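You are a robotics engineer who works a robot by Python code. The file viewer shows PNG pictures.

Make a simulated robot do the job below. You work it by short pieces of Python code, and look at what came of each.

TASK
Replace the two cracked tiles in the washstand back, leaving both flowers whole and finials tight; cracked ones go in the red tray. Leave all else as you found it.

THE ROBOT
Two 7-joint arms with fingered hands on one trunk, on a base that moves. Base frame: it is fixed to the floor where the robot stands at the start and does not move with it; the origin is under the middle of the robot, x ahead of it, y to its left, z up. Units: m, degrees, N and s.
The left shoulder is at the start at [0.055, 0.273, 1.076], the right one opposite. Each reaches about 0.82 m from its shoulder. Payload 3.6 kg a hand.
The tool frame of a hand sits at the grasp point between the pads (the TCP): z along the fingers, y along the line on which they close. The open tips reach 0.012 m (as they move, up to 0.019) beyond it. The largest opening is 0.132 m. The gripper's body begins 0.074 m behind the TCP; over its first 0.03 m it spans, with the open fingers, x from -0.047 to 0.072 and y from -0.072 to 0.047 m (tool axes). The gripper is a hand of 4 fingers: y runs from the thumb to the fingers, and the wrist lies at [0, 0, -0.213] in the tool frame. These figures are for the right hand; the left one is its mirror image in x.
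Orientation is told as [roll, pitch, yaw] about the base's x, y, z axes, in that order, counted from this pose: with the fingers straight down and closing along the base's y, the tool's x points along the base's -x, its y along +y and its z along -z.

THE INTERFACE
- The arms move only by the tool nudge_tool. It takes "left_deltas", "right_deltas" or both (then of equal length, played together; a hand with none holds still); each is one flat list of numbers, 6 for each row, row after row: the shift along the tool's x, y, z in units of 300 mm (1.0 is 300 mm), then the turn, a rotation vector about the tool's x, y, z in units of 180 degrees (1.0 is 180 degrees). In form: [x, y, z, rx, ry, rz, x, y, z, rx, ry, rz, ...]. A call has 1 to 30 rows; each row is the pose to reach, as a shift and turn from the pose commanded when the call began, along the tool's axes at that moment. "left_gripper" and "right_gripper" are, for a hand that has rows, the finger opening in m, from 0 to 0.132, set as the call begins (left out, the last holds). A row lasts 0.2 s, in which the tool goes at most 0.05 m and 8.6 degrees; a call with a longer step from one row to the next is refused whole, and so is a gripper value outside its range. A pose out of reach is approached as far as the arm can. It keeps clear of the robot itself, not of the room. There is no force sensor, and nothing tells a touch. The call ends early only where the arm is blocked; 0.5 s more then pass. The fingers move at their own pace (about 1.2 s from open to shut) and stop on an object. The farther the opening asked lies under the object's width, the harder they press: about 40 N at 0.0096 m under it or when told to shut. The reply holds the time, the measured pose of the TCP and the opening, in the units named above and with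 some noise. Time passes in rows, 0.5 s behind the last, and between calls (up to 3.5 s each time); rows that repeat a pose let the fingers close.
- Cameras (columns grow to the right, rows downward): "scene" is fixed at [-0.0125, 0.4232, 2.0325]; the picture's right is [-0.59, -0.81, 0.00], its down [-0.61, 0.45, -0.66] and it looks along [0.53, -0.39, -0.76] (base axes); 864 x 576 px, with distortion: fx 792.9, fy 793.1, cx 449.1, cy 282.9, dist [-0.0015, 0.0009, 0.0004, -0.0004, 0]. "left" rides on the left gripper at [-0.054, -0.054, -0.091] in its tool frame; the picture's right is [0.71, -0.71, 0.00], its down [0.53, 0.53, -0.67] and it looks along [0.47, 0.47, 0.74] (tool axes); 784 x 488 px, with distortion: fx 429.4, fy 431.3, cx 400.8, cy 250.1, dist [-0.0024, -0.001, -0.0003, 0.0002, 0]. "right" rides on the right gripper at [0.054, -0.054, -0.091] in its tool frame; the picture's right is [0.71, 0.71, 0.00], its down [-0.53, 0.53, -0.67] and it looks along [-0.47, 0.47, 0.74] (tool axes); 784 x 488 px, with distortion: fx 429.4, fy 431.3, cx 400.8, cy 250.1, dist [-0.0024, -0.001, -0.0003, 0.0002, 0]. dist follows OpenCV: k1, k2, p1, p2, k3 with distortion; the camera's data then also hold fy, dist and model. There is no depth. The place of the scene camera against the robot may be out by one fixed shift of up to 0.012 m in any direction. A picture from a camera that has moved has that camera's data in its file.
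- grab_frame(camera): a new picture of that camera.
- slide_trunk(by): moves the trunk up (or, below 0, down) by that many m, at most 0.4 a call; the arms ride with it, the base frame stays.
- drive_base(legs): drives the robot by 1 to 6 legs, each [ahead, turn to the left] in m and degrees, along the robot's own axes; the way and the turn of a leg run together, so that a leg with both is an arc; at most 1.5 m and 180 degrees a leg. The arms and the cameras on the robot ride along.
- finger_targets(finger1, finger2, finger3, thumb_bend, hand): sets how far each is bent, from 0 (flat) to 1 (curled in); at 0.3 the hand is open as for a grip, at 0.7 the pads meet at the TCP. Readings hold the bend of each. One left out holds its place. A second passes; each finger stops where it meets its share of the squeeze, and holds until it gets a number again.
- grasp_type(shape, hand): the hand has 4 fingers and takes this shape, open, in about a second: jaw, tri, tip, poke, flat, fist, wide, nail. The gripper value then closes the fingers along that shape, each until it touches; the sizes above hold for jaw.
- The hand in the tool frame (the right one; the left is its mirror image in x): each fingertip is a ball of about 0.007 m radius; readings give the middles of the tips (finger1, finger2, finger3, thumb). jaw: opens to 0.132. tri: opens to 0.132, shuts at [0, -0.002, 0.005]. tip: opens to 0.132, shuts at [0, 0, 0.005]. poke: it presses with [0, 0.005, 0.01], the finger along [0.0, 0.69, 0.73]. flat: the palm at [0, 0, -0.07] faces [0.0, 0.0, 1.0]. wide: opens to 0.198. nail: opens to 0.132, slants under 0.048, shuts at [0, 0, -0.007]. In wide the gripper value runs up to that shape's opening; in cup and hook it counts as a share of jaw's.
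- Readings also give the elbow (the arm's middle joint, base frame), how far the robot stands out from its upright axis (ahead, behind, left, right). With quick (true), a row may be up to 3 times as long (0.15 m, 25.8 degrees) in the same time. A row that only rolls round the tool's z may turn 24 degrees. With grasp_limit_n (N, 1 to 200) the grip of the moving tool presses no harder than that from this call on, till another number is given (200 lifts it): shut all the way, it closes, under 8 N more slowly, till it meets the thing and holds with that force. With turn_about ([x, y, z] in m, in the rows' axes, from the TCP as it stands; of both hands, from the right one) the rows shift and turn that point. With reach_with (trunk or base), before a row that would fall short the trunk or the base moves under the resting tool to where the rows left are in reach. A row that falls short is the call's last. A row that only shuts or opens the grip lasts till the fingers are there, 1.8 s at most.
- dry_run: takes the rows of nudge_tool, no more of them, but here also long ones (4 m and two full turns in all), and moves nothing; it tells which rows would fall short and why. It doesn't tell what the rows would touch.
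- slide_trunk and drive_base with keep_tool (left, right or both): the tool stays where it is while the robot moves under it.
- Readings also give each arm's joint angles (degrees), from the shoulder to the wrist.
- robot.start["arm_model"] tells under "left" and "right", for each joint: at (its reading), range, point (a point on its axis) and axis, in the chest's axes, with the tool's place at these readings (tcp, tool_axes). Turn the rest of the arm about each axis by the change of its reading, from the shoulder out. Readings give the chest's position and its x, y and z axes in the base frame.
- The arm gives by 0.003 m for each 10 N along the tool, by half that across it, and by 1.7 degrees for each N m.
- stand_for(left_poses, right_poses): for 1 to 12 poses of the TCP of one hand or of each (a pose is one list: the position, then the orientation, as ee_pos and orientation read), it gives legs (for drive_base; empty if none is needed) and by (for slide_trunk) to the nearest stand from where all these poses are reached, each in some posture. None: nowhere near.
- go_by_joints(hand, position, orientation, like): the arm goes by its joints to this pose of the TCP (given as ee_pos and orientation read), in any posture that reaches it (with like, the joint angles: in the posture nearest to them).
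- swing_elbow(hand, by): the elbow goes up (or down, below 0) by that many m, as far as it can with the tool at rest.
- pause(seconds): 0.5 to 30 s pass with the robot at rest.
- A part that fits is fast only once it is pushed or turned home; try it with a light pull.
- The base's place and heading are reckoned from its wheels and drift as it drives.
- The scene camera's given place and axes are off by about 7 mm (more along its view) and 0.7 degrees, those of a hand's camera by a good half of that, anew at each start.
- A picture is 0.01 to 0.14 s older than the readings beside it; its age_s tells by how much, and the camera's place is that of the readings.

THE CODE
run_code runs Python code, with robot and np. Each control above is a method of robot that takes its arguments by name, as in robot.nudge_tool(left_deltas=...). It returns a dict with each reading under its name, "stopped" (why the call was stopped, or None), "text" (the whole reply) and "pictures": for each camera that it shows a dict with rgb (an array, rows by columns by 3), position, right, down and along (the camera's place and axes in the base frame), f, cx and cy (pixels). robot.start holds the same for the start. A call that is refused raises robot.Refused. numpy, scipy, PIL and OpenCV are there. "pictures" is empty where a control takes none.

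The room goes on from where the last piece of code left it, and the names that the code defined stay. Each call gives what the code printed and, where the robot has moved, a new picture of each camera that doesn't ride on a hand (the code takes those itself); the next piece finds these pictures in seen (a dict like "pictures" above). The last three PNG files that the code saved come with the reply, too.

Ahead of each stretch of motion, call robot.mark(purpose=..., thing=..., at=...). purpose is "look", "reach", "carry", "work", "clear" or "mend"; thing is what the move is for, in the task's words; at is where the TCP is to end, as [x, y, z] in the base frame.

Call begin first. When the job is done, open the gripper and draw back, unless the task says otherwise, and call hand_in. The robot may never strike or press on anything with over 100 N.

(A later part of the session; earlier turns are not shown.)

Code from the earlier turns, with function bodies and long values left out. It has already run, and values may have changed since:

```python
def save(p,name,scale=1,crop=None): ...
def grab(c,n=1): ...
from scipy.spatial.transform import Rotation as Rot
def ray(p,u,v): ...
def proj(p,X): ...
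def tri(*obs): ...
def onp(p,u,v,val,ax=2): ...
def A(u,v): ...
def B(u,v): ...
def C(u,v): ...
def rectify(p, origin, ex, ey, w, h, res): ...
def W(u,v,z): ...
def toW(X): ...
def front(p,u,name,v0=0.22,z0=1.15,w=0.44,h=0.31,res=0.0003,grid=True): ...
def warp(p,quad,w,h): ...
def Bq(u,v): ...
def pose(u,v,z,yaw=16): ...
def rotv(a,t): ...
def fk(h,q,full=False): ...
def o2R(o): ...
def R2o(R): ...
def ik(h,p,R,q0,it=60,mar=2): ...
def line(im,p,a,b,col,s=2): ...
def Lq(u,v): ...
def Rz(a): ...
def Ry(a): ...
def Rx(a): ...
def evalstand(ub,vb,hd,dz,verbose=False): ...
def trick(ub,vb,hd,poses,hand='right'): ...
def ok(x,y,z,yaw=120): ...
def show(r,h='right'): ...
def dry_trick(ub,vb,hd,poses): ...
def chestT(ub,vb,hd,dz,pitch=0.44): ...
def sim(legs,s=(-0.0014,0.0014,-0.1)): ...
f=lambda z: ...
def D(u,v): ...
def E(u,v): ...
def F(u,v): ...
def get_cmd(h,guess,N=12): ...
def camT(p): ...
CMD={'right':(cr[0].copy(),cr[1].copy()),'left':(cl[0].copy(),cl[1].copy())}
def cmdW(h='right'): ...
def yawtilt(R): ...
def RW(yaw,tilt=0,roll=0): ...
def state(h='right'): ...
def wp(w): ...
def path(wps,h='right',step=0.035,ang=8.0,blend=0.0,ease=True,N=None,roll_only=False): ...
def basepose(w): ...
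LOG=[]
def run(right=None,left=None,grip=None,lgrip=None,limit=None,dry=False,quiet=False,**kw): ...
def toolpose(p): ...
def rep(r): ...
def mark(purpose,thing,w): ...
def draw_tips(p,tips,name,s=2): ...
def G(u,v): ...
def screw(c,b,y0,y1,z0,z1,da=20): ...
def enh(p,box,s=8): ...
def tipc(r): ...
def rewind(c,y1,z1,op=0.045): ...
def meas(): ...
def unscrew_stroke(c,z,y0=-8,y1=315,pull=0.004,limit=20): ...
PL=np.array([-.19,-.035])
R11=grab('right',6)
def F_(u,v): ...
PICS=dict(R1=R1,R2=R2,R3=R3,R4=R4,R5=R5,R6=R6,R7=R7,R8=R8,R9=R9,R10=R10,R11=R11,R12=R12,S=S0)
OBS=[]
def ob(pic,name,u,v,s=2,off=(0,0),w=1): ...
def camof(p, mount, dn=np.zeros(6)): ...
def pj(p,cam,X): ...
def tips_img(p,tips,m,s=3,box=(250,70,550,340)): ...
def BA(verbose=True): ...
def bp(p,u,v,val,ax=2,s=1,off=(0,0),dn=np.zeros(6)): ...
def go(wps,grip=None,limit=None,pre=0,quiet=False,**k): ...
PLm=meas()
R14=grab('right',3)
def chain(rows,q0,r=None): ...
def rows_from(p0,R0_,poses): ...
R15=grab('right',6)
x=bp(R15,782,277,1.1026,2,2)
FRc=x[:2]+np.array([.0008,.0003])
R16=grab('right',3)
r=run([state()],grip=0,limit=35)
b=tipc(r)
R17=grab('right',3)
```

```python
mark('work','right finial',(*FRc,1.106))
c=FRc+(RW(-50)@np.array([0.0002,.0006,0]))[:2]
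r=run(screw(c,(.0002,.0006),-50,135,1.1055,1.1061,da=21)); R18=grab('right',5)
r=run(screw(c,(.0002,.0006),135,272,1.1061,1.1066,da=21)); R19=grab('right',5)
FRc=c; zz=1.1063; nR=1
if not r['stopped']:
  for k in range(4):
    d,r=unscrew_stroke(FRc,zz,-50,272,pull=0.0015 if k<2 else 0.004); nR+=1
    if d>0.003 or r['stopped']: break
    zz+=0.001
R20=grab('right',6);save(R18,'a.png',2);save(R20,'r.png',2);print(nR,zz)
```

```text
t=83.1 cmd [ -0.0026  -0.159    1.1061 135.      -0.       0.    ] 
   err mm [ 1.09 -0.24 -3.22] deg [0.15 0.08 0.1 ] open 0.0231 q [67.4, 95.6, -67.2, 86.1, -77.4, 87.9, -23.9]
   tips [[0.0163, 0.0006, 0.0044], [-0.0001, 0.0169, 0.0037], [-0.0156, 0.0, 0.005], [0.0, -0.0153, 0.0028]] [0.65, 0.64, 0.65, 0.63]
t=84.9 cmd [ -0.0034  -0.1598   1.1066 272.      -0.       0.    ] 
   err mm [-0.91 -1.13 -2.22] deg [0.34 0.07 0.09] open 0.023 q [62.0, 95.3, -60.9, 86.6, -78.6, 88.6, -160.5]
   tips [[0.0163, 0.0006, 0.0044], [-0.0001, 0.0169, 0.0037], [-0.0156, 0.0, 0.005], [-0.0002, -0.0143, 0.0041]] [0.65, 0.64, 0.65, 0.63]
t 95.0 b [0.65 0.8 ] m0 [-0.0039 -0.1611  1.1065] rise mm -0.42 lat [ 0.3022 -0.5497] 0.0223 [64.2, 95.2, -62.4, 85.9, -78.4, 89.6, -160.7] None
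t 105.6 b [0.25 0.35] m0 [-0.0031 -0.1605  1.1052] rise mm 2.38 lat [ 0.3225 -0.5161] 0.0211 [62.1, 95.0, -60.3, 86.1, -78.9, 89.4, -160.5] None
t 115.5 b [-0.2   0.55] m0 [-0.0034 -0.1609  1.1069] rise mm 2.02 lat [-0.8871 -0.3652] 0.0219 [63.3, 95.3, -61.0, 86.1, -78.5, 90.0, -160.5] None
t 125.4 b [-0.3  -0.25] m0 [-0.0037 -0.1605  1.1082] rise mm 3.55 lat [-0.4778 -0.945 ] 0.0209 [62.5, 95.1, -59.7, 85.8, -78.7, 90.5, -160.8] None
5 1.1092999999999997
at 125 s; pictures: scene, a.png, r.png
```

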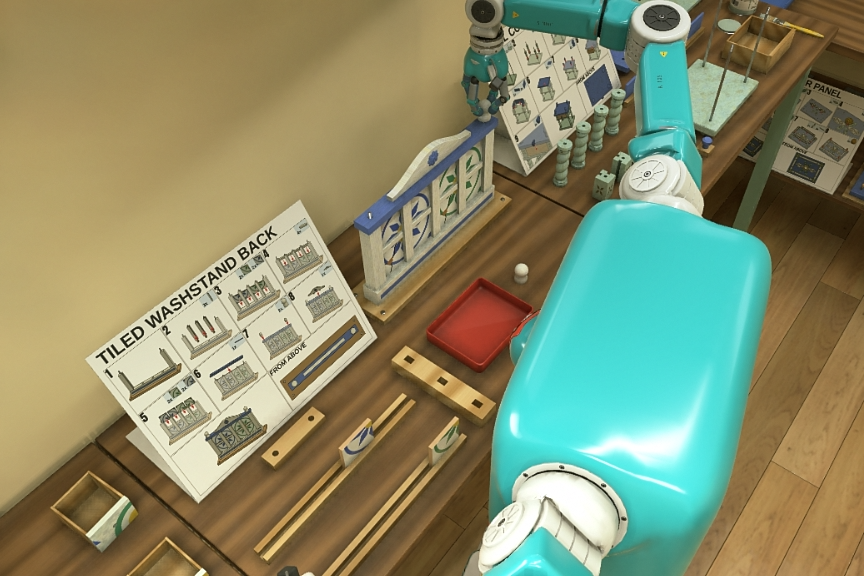

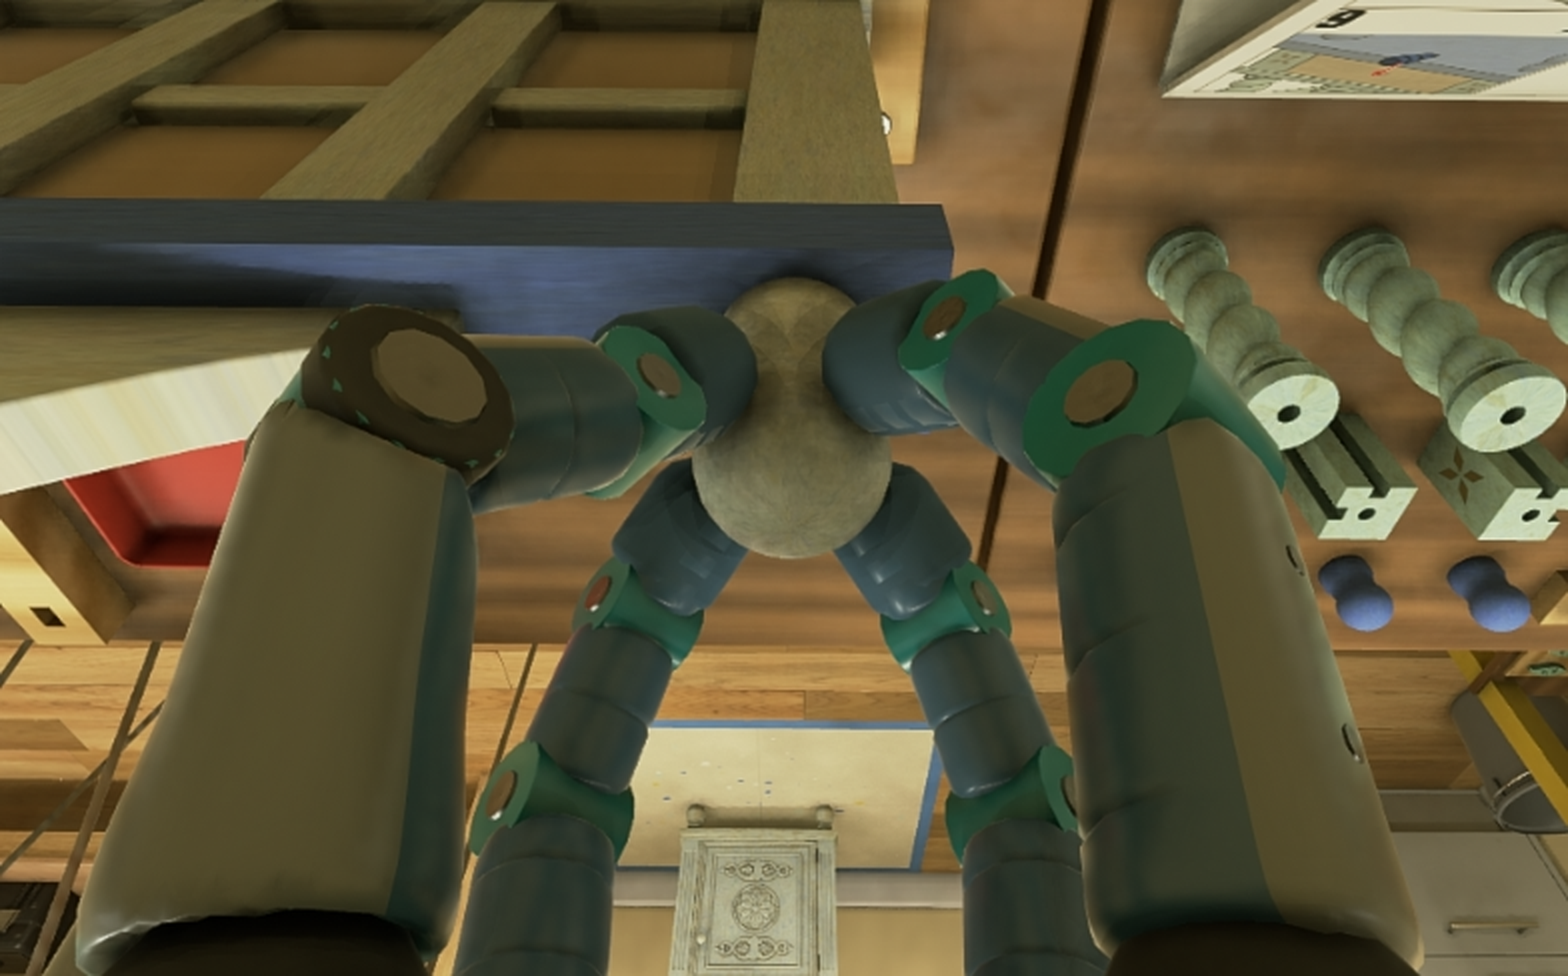

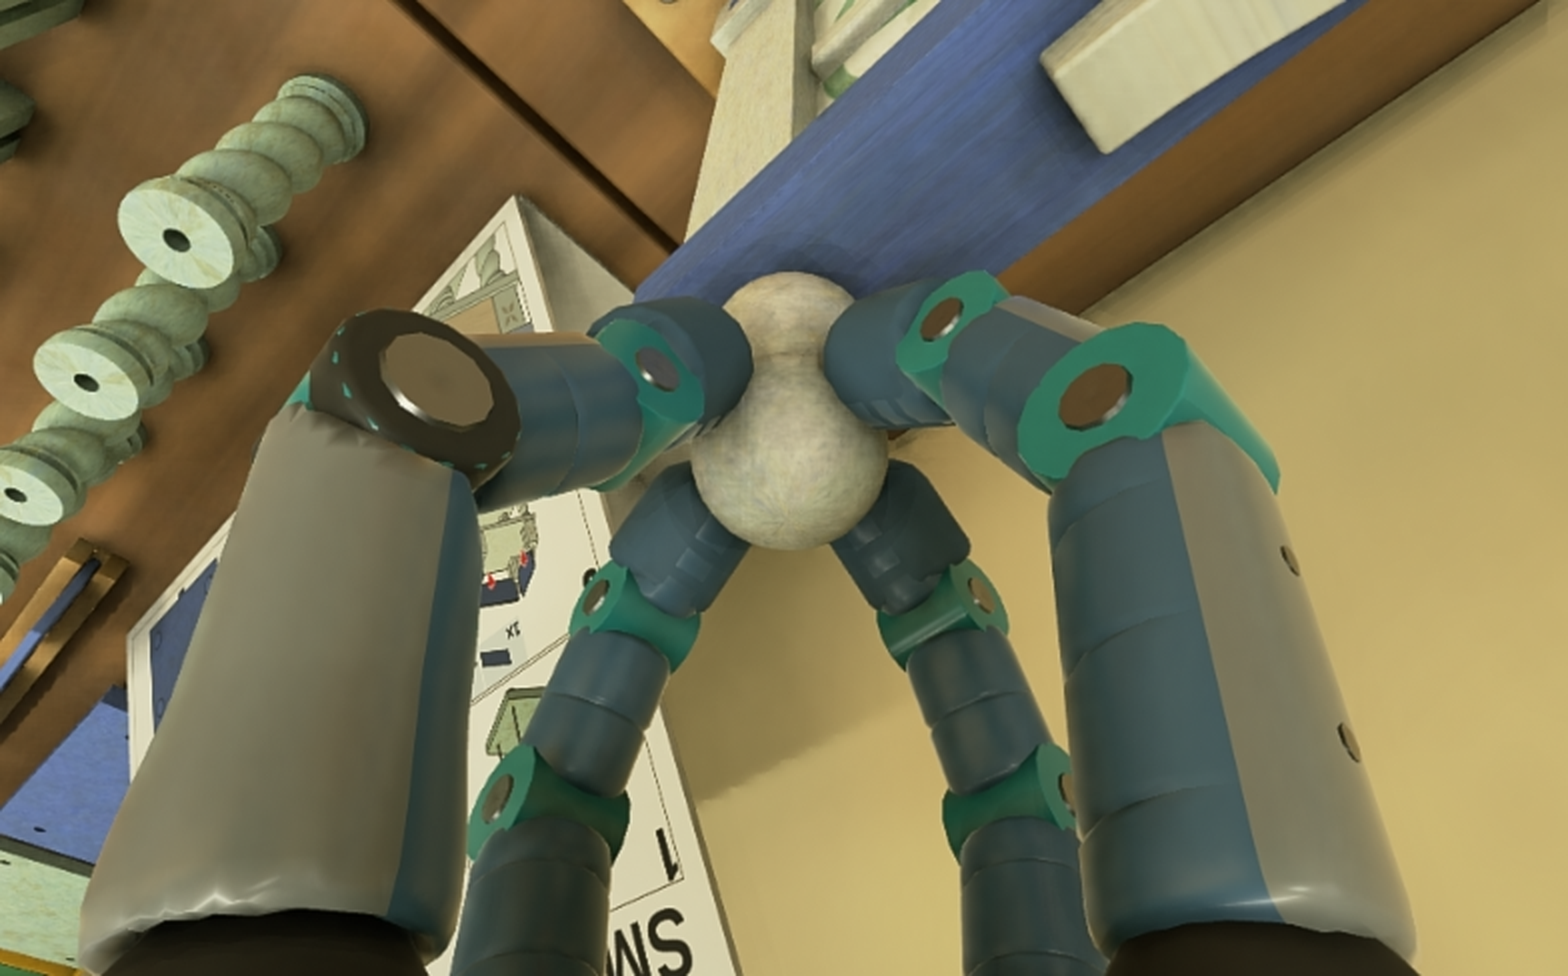

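```python
PR=np.array([-.19,-.125])
mark('carry','right finial',(*PR,0.882))
s=state();m0=meas()
r=run(path([(s[0],s[1],s[2]+.005,s[3])],step=0.003),quiet=True);m1=meas();print(m1-m0)
assert m1[2]-m0[2]>0.003
r=run(path([(s[0],s[1],1.150,s[3])],step=0.014),quiet=True)
R21=grab('right',6)
r=go([(-.17,-.135,1.12,200),(*PR,0.92,135),(*PR,0.892,135)],blend=[.1,.01],ang=8.4,quiet=True)
r=run(path([(*PR,0.8815,135)],step=0.005))
R22=grab('right',4);save(R21,'a.png',2);save(R22,'r.png',1)
```

```text
[-0.0002  0.      0.006 ]
t=133.4 cmd [ -0.19    -0.125    0.8815 135.      -0.       0.    ] 
   err mm [ 0.39  0.2  -0.24] deg [0.03 0.17 0.12] open 0.0206 q [38.7, 102.6, -83.0, 124.2, -106.2, 44.9, 7.8]
   tips [[0.0161, 0.0, 0.0047], [0.0001, 0.0171, 0.005], [-0.0165, 0.0004, 0.0054], [0.0001, -0.0159, 0.0052]] [0.64, 0.64, 0.64, 0.64]
at 133 s; pictures: scene, a.png, r.png
```

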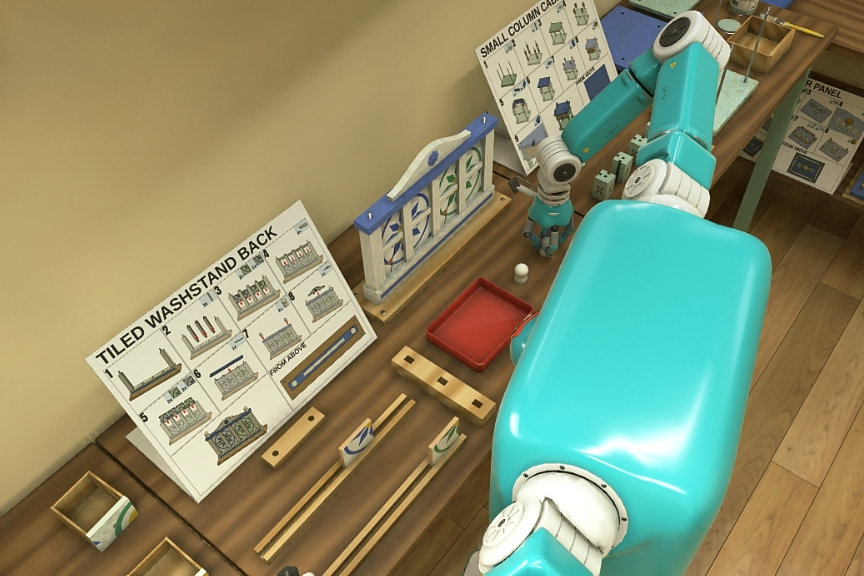

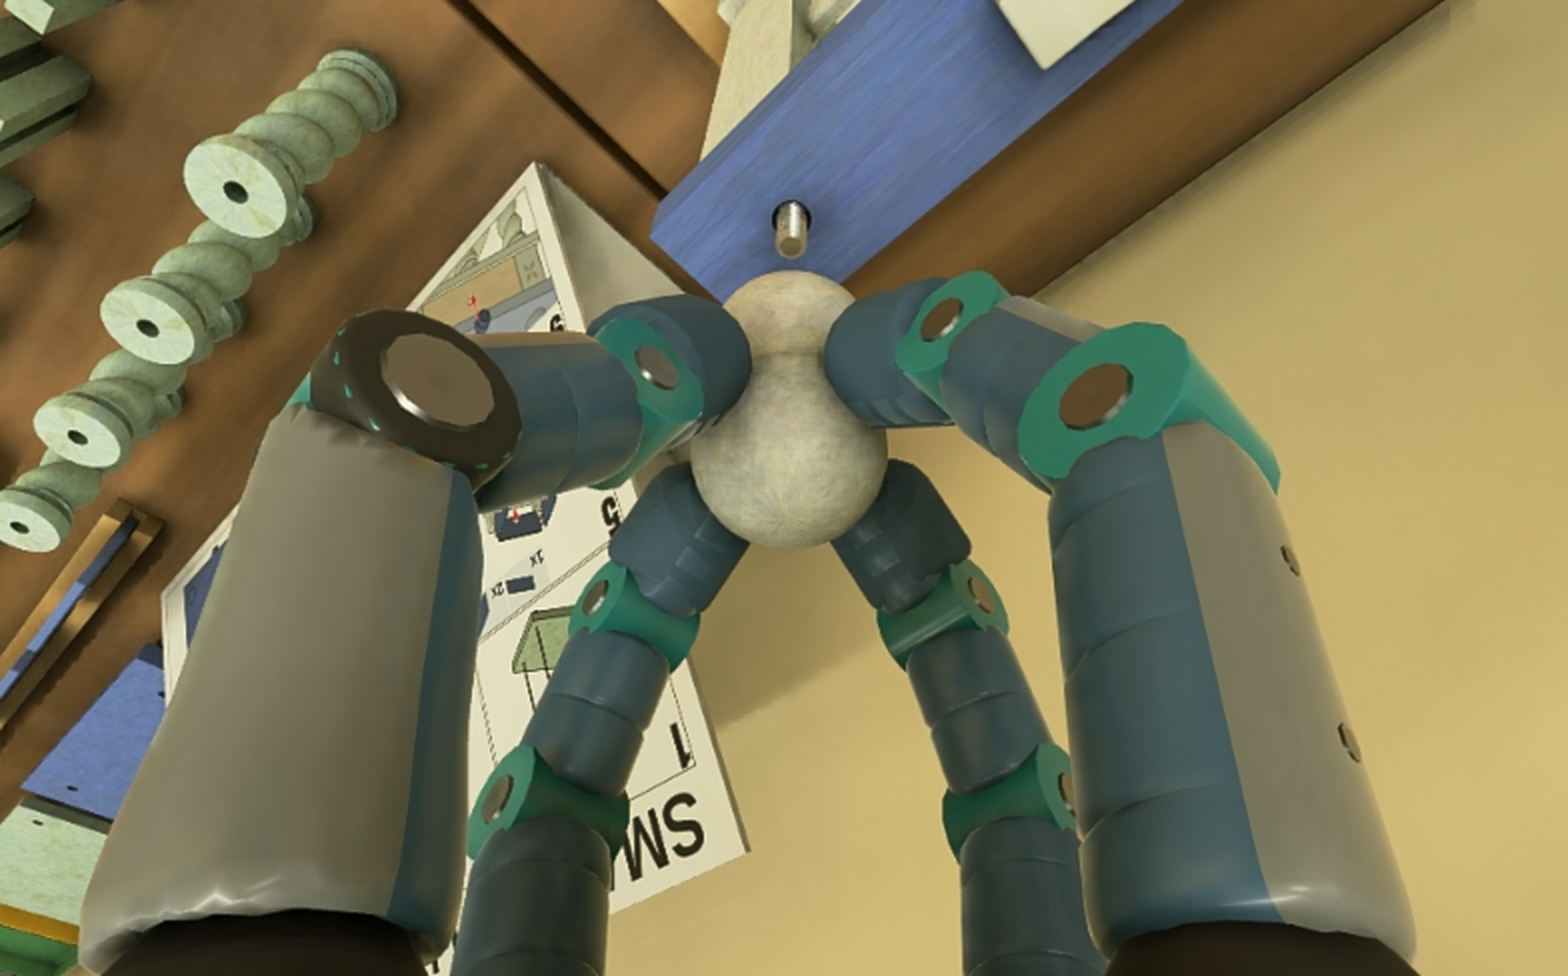

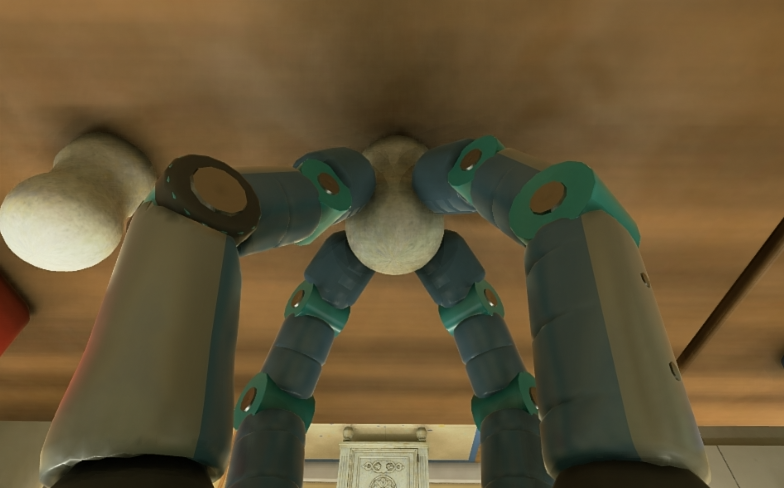

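```python
PICS.update(R15=R15,R18=R18,R20=R20,R21=R21,R17=R17)
for pic,d in dict(R15=dict(ballR=(782,277),railFRt=(663,127),railFRb=(669,99),railBRt=(680,288)),
  R18=dict(railBRt=(954,248),railBRb=(942,206),colA=(1289,413),colB=(1514,415),board2=(1162,97),screwBR=(883,124),sq1=(46,616)),
  R20=dict(colA=(177,240),colB=(87,382),colC=(16,495),board2=(517,195),crestBR=(1105,154),crestFR=(1056,79)),
  R21=dict(colA=(236,191),colB=(148,327),colC=(77,437),board2=(535,162),crestBR=(1044,70),railFRt=(650,235),railFRb=(659,203),holeR=(791,218),studR=(791,245)),
  R11=dict(holeL=(794,222),studL=(793,248))).items():
    for nme,(u,v) in d.items(): ob(pic,nme,u,v)
ob('R17','railFRt',472,196,1.5);ob('R17','railFRb',480,162,1.5)
for nme,(u,v) in dict(ballR=(869,119),railFRt=(949,178),railBRt=(912,160),crestFR=(787,256),crestBR=(756,237)).items(): ob('S',nme,u,v,6,(340,90))
ob('S','sq1',737,718,5,(330,260))
MOUNT,DN,PTS=BA()
print('holeL',bp(R11,794,222,1.0727,2,2,dn=DN['R11']),'holeR',bp(R21,791,218,1.0727,2,2,dn=DN['R21']))
for c in [(-.305,-.065),(-.30,-.085)]:
    pr=[wp(w) for w in [(*PR,.96,135),(-.13,0,1.17,135),(-.0034,.006,1.17,135),(-.0034,.006,1.072,135),(-.0034,.006,1.12,135),(-.15,-.05,1.10,135),(-.25,-.06,1.0,135),(*c,.92,135),(*c,.858,135)]]
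    run(pr,dry=True);print(chain(pr,LOG[-1]['right_joint angles']).round(0)[-4:])
```

```text
mount mm [-0.7683  3.273   3.2839] deg [-0.3711  0.0127 -0.1259] sd [0.4947 0.544  0.4998] [0.1446 0.1243 0.1248]
scene [ -4.816   -0.8818 -10.0214] [ 0.0331 -0.4403 -0.0174]
ballL [-0.003   0.1721  1.1027] [0.5 0.5 1. ]
ballR [-0.0044 -0.1601  1.102 ] [1.3 0.4 2.4]
baseFL [-0.0513  0.2155  0.867 ] [0.9 1.  2.3]
board2 [-0.0298 -0.292   0.8583] [0.7 1.6 3.9]
boardBR [-0.0597  0.2461  0.8556] [0.9 1.1 2.3]
boardTR [0.0883 0.2422 1.1149] [1.1 0.8 1. ]
colA [-0.0982 -0.3234  0.959 ] [0.9 1.7 2.4]
colB [-0.0986 -0.399   0.9585] [1.1 2.4 2.5]
colC [-0.0988 -0.4738  0.9589] [1.6 9.5 6.8]
crestBL [0.0041 0.1214 1.0829] [0.3 0.4 0.9]
crestBR [ 0.0027 -0.1088  1.0841] [1.  0.5 2. ]
crestFL [-0.009   0.1215  1.0823] [0.3 0.4 0.9]
crestFR [-0.0094 -0.1086  1.0829] [1.  0.5 2.1]
railBRt [ 0.0141 -0.1833  1.0715] [0.4 0.4 1.2]
railFLb [-0.0192  0.196   1.0588] [0.4 0.4 1.1]
railFLt [-0.0188  0.1961  1.0728] [0.4 0.4 1. ]
railFRb [-0.0199 -0.184   1.0561] [0.7 0.6 2.1]
railFRt [-0.0202 -0.1832  1.0728] [0.7 0.5 1.8]
rh1 [-0.0909  0.4488  0.8696] [1.1 1.6 2. ]
rh2 [-0.0907  0.5321  0.8689] [1.3 2.  2.1]
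screwBL [0.0323 0.2008 0.8712] [0.7 0.9 2.5]
screwFL [-0.0372  0.2013  0.8686] [0.9 1.  2.4]
sq1 [-0.3001  0.2618  0.8805] [1.7 1.5 1.7]
sq2 [-0.2266  0.2617  0.8812] [1.1 1.1 2. ]
sq3 [-0.1513  0.2614  0.8817] [0.9 1.1 2.1]
rms 0.7277749828059471 [('R1', 'boardTR', array([-2.2,  0.5])), ('R5', 'crestFL', array([-1.1,  0.6])), ('S', 'railBRt', array([-7.8, -2.9]))]
holeL [-0.002   0.1728  1.0727] holeR [-0.0035 -0.1601  1.0727]
9 right hand would fall short: row 8, 9 (row 8: joint 1, 4 at its end (1 is at the shoulder); short by 0.093 m and 0.0 degrees; another posture of the arm reaches the last pose; with reach_with the robot looks for a place from which the rows are in reach)
right fingertips at the last pose, as now bent (base frame): [[0.648, -0.366, 0.853], [0.626, -0.373, 0.853], [0.619, -0.35, 0.853], [0.642, -0.344, 0.853]]
[[  56.  109.  -54.  130.  -74.   80.    7.    0.]
 [ -23.  147.  -17.  144.  -77.   21.   10.    8.]
 [ -66.  115.   17.  144. -121.   44.   34.   11.]
 [ -66.  142.    0.  140. -159.   21.   81.   36.]]
9 right hand would fall short: row 8, 9 (row 8: joint 1, 4 at its end (1 is at the shoulder); short by 0.087 m and 0.0 degrees; another posture of the arm reaches the last pose; with reach_with the robot looks for a place from which the rows are in reach)
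right fingertips at the last pose, as now bent (base frame): [[0.658, -0.384, 0.853], [0.636, -0.391, 0.853], [0.629, -0.368, 0.853], [0.652, -0.362, 0.853]]
[[  56.  109.  -54.  130.  -74.   80.    7.    0.]
 [ -23.  147.  -17.  144.  -77.   21.   10.    8.]
 [ -55.  146.  -11.  144. -164.   18.   87.    5.]
 [ -66.  132.    0.  138. -150.   23.   64.   29.]]
at 133 s; pictures: scene
```

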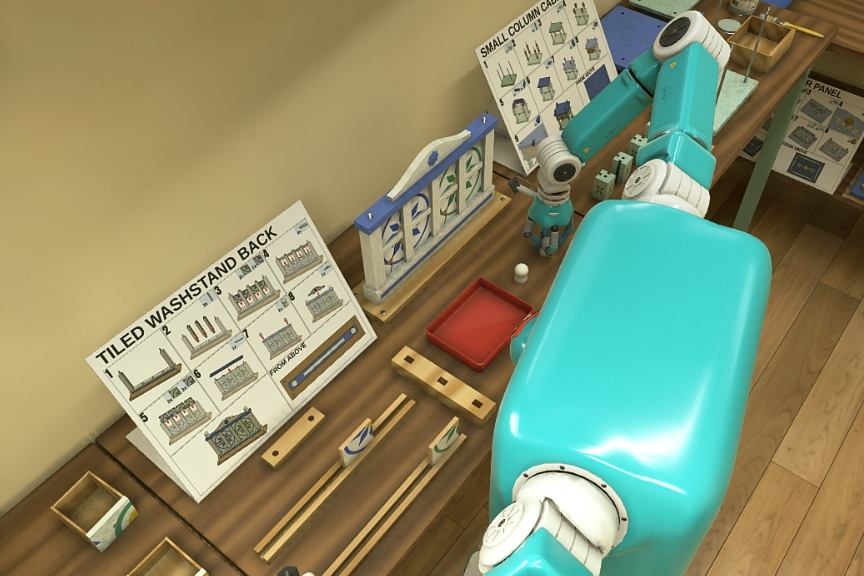

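```python
OBS=[o for o in OBS if not (o[0]=='S' and o[1]=='railBRt')]
MOUNT,DN,PTS=BA(False)
def shifted(ws,dz=.1): return [wp(w)+np.array([.008*.968,.008*.252,-dz,0,0,0]) for w in ws]
c=(-.305,-.07)
A1=[(*PR,1.0,135),(-.13,0,1.17,135),(-.0034,.006,1.17,135),(-.0034,.006,1.072,135),(-.0034,.006,1.12,135),(-.15,-.05,1.08,135),(-.24,-.07,.96,135),(*c,.925,135),(*c,.858,135),(*c,.93,135),(-.2,-.07,1.0,135),(-.1,-.04,1.12,135),(0,-.036,1.15,135),(0,-.036,.97,135),(0,-.036,.97,135,30),(0,-.036,1.15,135),(-.13,.1,1.1,135),(-.2,.36,1.0,135),(-.195,.36,.92,135),(-.195,.44,.92,135),(-.305,.44,.87,135),(-.305,.36,.92,135),(-.305,.36,1.0,135),(-.2,.1,.95,135),(-.1,.1,1.1,135),(0,-.16,1.15,135)]
pr=shifted(A1); run(pr,dry=True); print(chain(pr,LOG[-1]['right_joint angles']).round(0))
```

```text
26 every row is in reach
[[  41.  104.  -82.  125. -103.   47.    6.    0.]
 [  65.   95.  -64.  127.  -82.   82.   17.    0.]
 [  70.   78.  -65.   96.  -85.   88.    3.    0.]
 [  61.   74.  -69.   94.  -92.   78.    3.    0.]
 [  65.   76.  -67.   96.  -88.   83.    3.    0.]
 [  51.   99.  -69.  128.  -93.   66.   13.    0.]
 [  33.   95.  -80.  133. -123.   51.   28.    0.]
 [  23.   93.  -84.  137. -143.   50.   41.    0.]
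 [  20.   82.  -86.  125. -149.   47.   42.    0.]
 [  24.   93.  -85.  138. -143.   50.   41.    0.]
 [  41.   98.  -79.  131. -110.   54.   20.    0.]
 [  59.   95.  -68.  119.  -86.   74.    8.    0.]
 [  67.   82.  -67.   94.  -84.   84.   -3.    0.]
 [  53.   70.  -74.   84.  -95.   65.   -4.    0.]
 [  42.   78.  -74.  108. -142.   48.   33.    0.]
 [  70.   82.  -71.   94.  -83.   83.   -4.    0.]
 [  69.   74.  -74.  125.  -94.   79.   36.    0.]
 [  72.   21.  -82.   96. -108.   81.   60.    0.]
 [  66.   17.  -88.   86. -114.   74.   55.    0.]
 [  69.    1.  -85.   65. -110.   73.   49.    0.]
 [  62.   -5.  -93.   72. -119.   72.   65.    0.]
 [  64.   12.  -93.  100. -120.   77.   75.    0.]
 [  71.   15.  -86.  109. -113.   85.   79.    0.]
 [  60.   64.  -95.  126. -121.   64.   52.    0.]
 [  79.   73.  -87.  118.  -90.   73.   31.    0.]
 [  75.   93.  -86.   85.  -75.   76.  -25.    0.]]
at 133 s; pictures: scene
```

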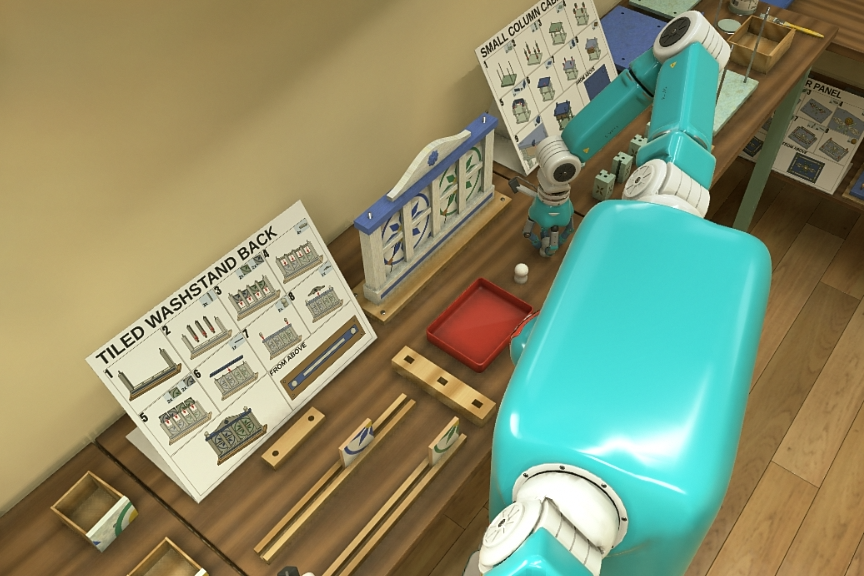

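```python
mark('clear','right finial',(*PR,0.98))
w=state(); r=run([w,w,w],grip=0.045,quiet=True); PRm=meas(); R23=grab('right',3)
r=robot.slide_trunk(by=0.1); LOG.append(r); print(r['stopped'],r['chest position'],r['chest axes'],r['robot x, y, heading'])
def resync(r,hs=('right',),N=16):
    for h in hs:
        c=get_cmd(h,(np.array(r[h+'_ee_pos']),o2R(r[h+'_orientation'])),N); CMD[h]=(c[0],c[1]); print(h,state(h))
resync(r,('right',),24);resync(r,('left',),6)
RC=np.array([-.0020,.0062])
mark('reach','top rail',(*RC,1.0725))
r=go([(-.15,-.06,1.17,134.8),(*RC,1.15,134.8)],blend=.08,grip=0.075)
R24=grab('right',6);save(R24,'r.png',2)
```

```text
None [0.3024, -0.0897, 1.3451] [[0.8592, 0.5117, -0.0012], [-0.5117, 0.8592, 0.0001], [0.0011, 0.0005, 1.0]] [0.2983, -0.0889, 30.7]
right [ -0.19    -0.1249   0.9817 134.9886  -0.0167  -0.0165]
left [-0.44    0.7598  1.1498 14.7072  0.0001  0.0136]
t=139.3 cmd [ -0.002    0.0062   1.15   134.8     -0.       0.    ] 
   err mm [-1.41 -0.82 -2.73] deg [0.3  0.01 0.1 ] open 0.0743 q [53.7, 72.8, -44.9, 97.3, -93.6, 96.1, 3.7]
   tips [[0.0444, 0.0005, 0.0049], [0.0002, 0.0439, 0.0055], [-0.0437, 0.0005, 0.0046], [0.0005, -0.0437, 0.0046]] [0.48, 0.47, 0.48, 0.47]
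at 139 s; pictures: scene, r.png
```

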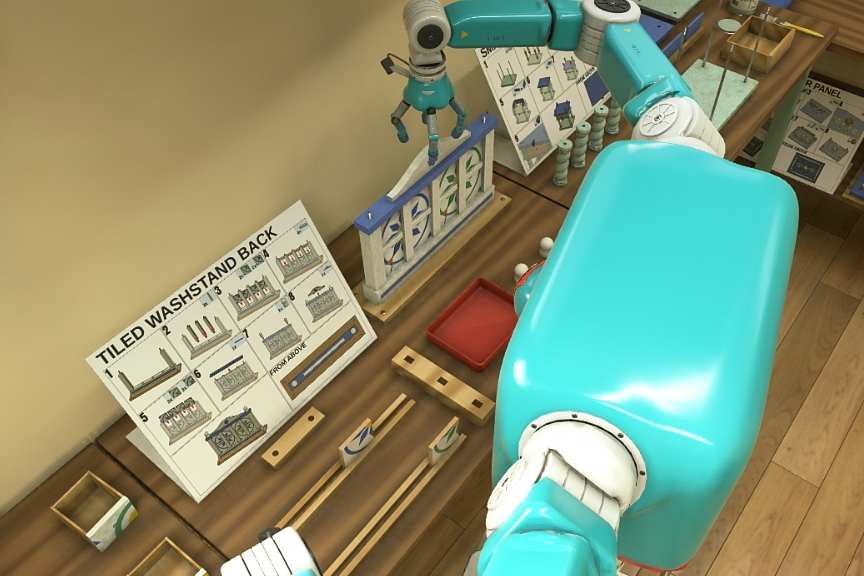

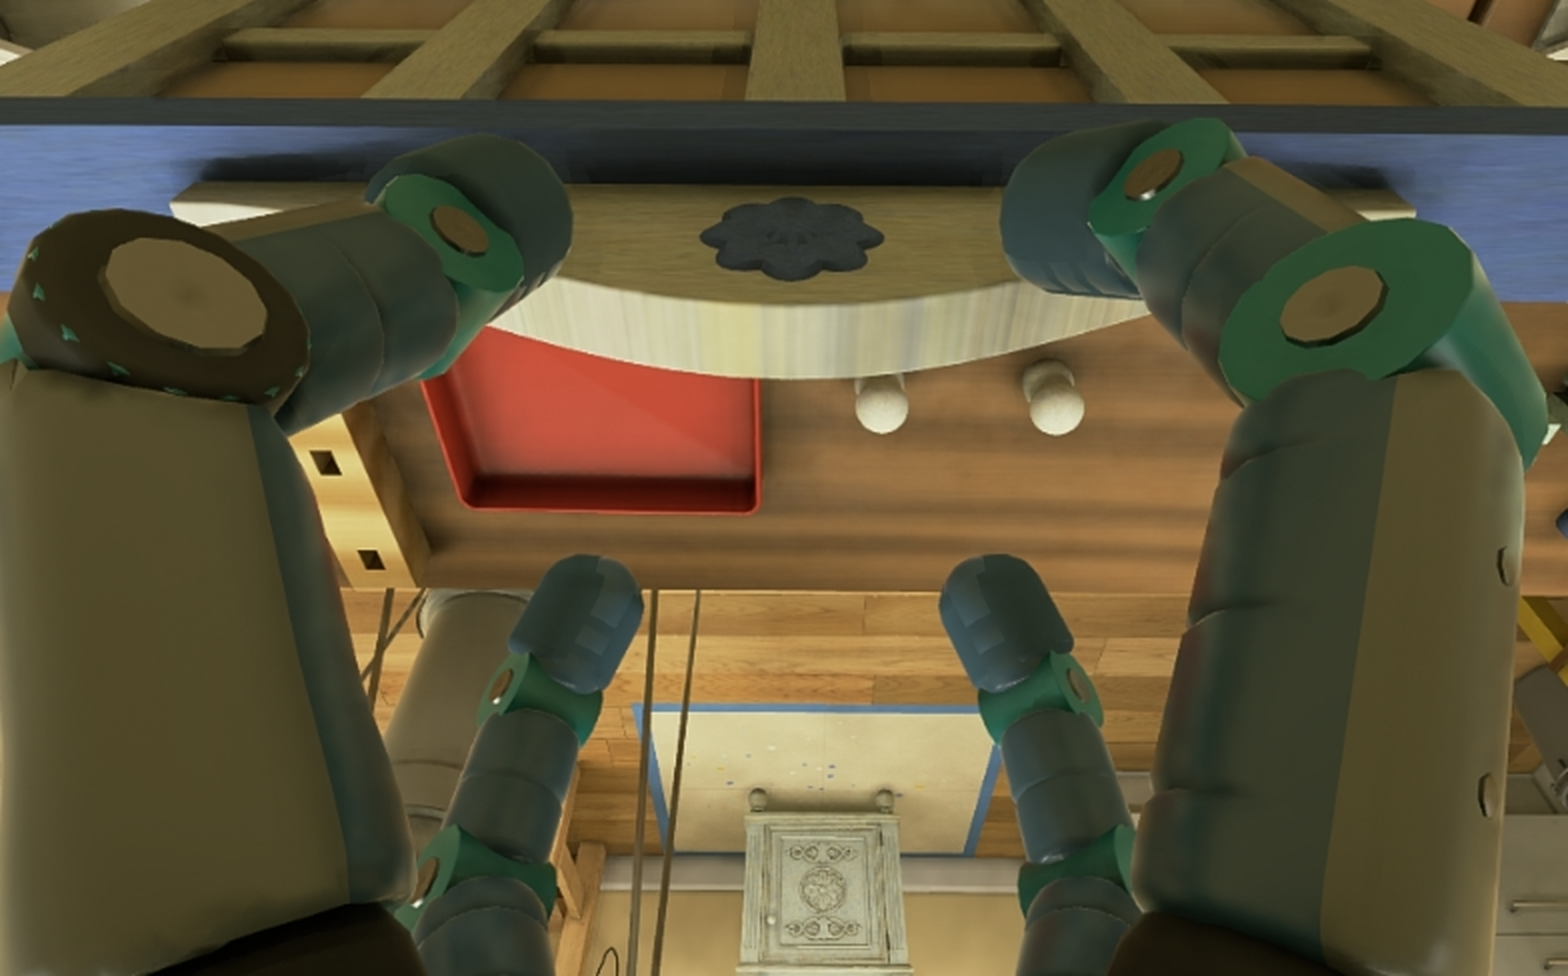

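```python
for u,v in [(5,124),(1562,133),(5,291),(1562,302)]: print(bp(R24,u,v,1.0727,2,2))
print('sq',bp(R24,326,463,.881,2,2),bp(R24,371,560,.881,2,2),'fin',bp(R24,882,408,.880,2,2),bp(R24,1057,408,.880,2,2),PLm,PRm)
print('edge',bp(R24,700,590,.85,2,2),'tray',bp(R24,757,513,.878,2,2))
r=go([(*RC,1.0730,134.8)],step=0.02); R25=grab('right',4)
r=run([state()],grip=0,limit=35); R26=grab('right',6); save(R25,'a.png',1); save(R26,'r.png',2)
```

```text
[0.0147 0.1505 1.0727]
[ 0.0142 -0.1359  1.0727]
[-0.0192  0.1716  1.0727]
[-0.0203 -0.1566  1.0727]
sq [-0.2265  0.2601  0.881 ] [-0.3015  0.261   0.881 ] fin [-0.1895 -0.0366  0.88  ] [-0.189  -0.1256  0.88  ] [-0.1906 -0.0363  0.8789] [-0.1896 -0.1244  0.8808]
edge [-0.3616  0.0722  0.85  ] tray [-0.2647  0.0296  0.878 ]
t=141.0 cmd [ -0.002    0.0062   1.073  134.8     -0.       0.    ] 
   err mm [-0.09 -1.05 -0.83] deg [0.38 0.17 0.15] open 0.0743 q [47.3, 69.6, -48.1, 95.5, -99.5, 88.0, 2.5]
   tips [[0.0444, 0.0005, 0.0049], [0.0002, 0.0439, 0.0055], [-0.0437, 0.0005, 0.0046], [0.0005, -0.0437, 0.0046]] [0.48, 0.47, 0.48, 0.47]
t=143.2 cmd [ -0.002    0.0062   1.073  134.8     -0.       0.    ] 
   err mm [-0.23 -1.41 -1.84] deg [0.35 0.17 0.  ] open 0.0475 q [47.4, 69.5, -48.2, 95.6, -99.6, 88.1, 2.7]
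   tips [[0.0289, 0.0002, 0.0038], [0.0001, 0.029, 0.0043], [-0.028, 0.0001, 0.0039], [-0.0009, -0.0281, 0.0046]] [0.57, 0.57, 0.57, 0.56]
at 143 s; pictures: scene, a.png, r.png
```

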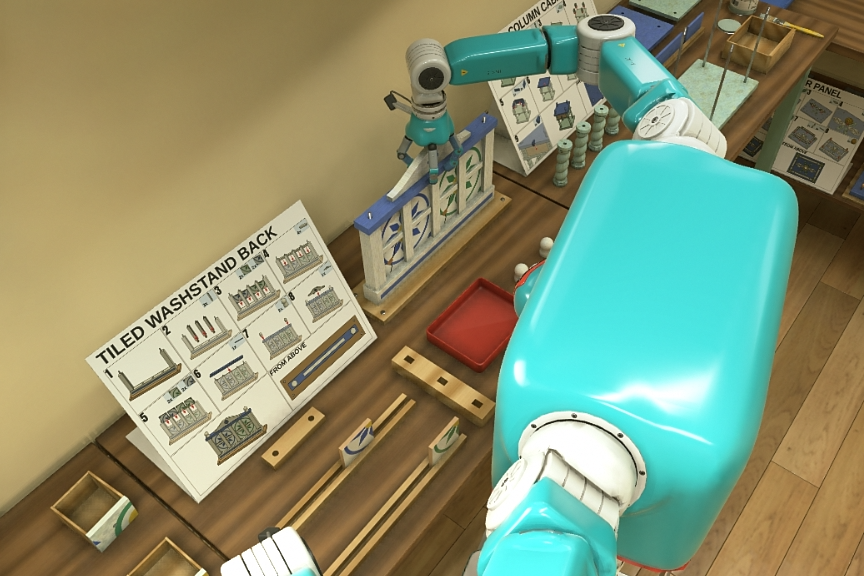

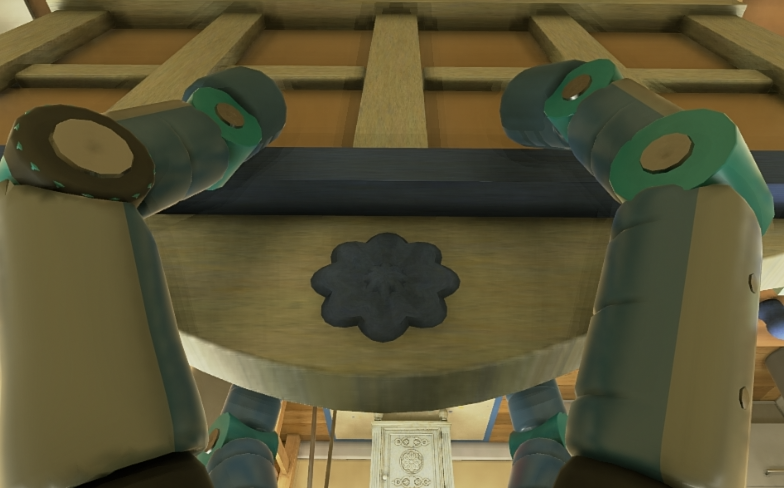

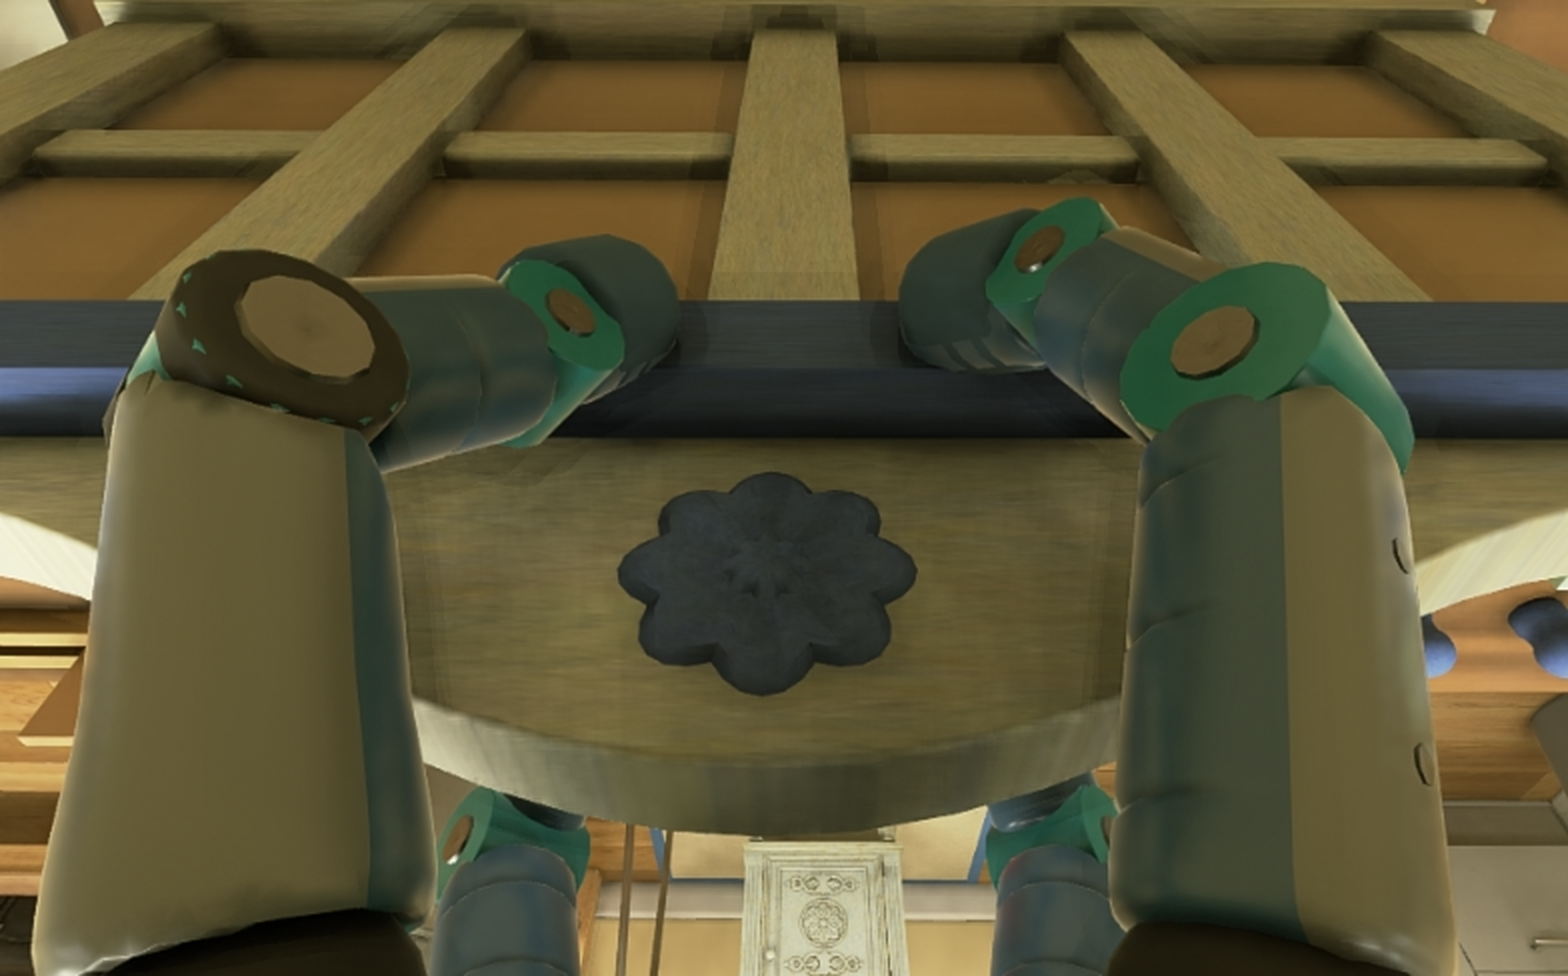

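```python
RP=np.array([-.308,-.07])
mark('carry','top rail',(*RP,0.858))
r=run(path([(*RC,1.083,134.8)],step=0.003)); R27=grab('right',6); save(R27,'r.png',2)
S3=grab('scene',4); save(S3,'a.png',5,(340,90,530,335))
```

```text
t=144.7 cmd [ -0.002    0.0062   1.083  134.8     -0.       0.    ] 
   err mm [-1.25 -0.82 -1.07] deg [ 0.18  0.12 -0.  ] open 0.0475 q [48.3, 70.0, -47.8, 96.0, -98.8, 89.2, 3.1]
   tips [[0.0289, 0.0002, 0.0038], [0.0001, 0.029, 0.0043], [-0.028, 0.0001, 0.0039], [-0.0009, -0.0281, 0.0046]] [0.57, 0.57, 0.57, 0.56]
at 145 s; pictures: scene, r.png, a.png
```

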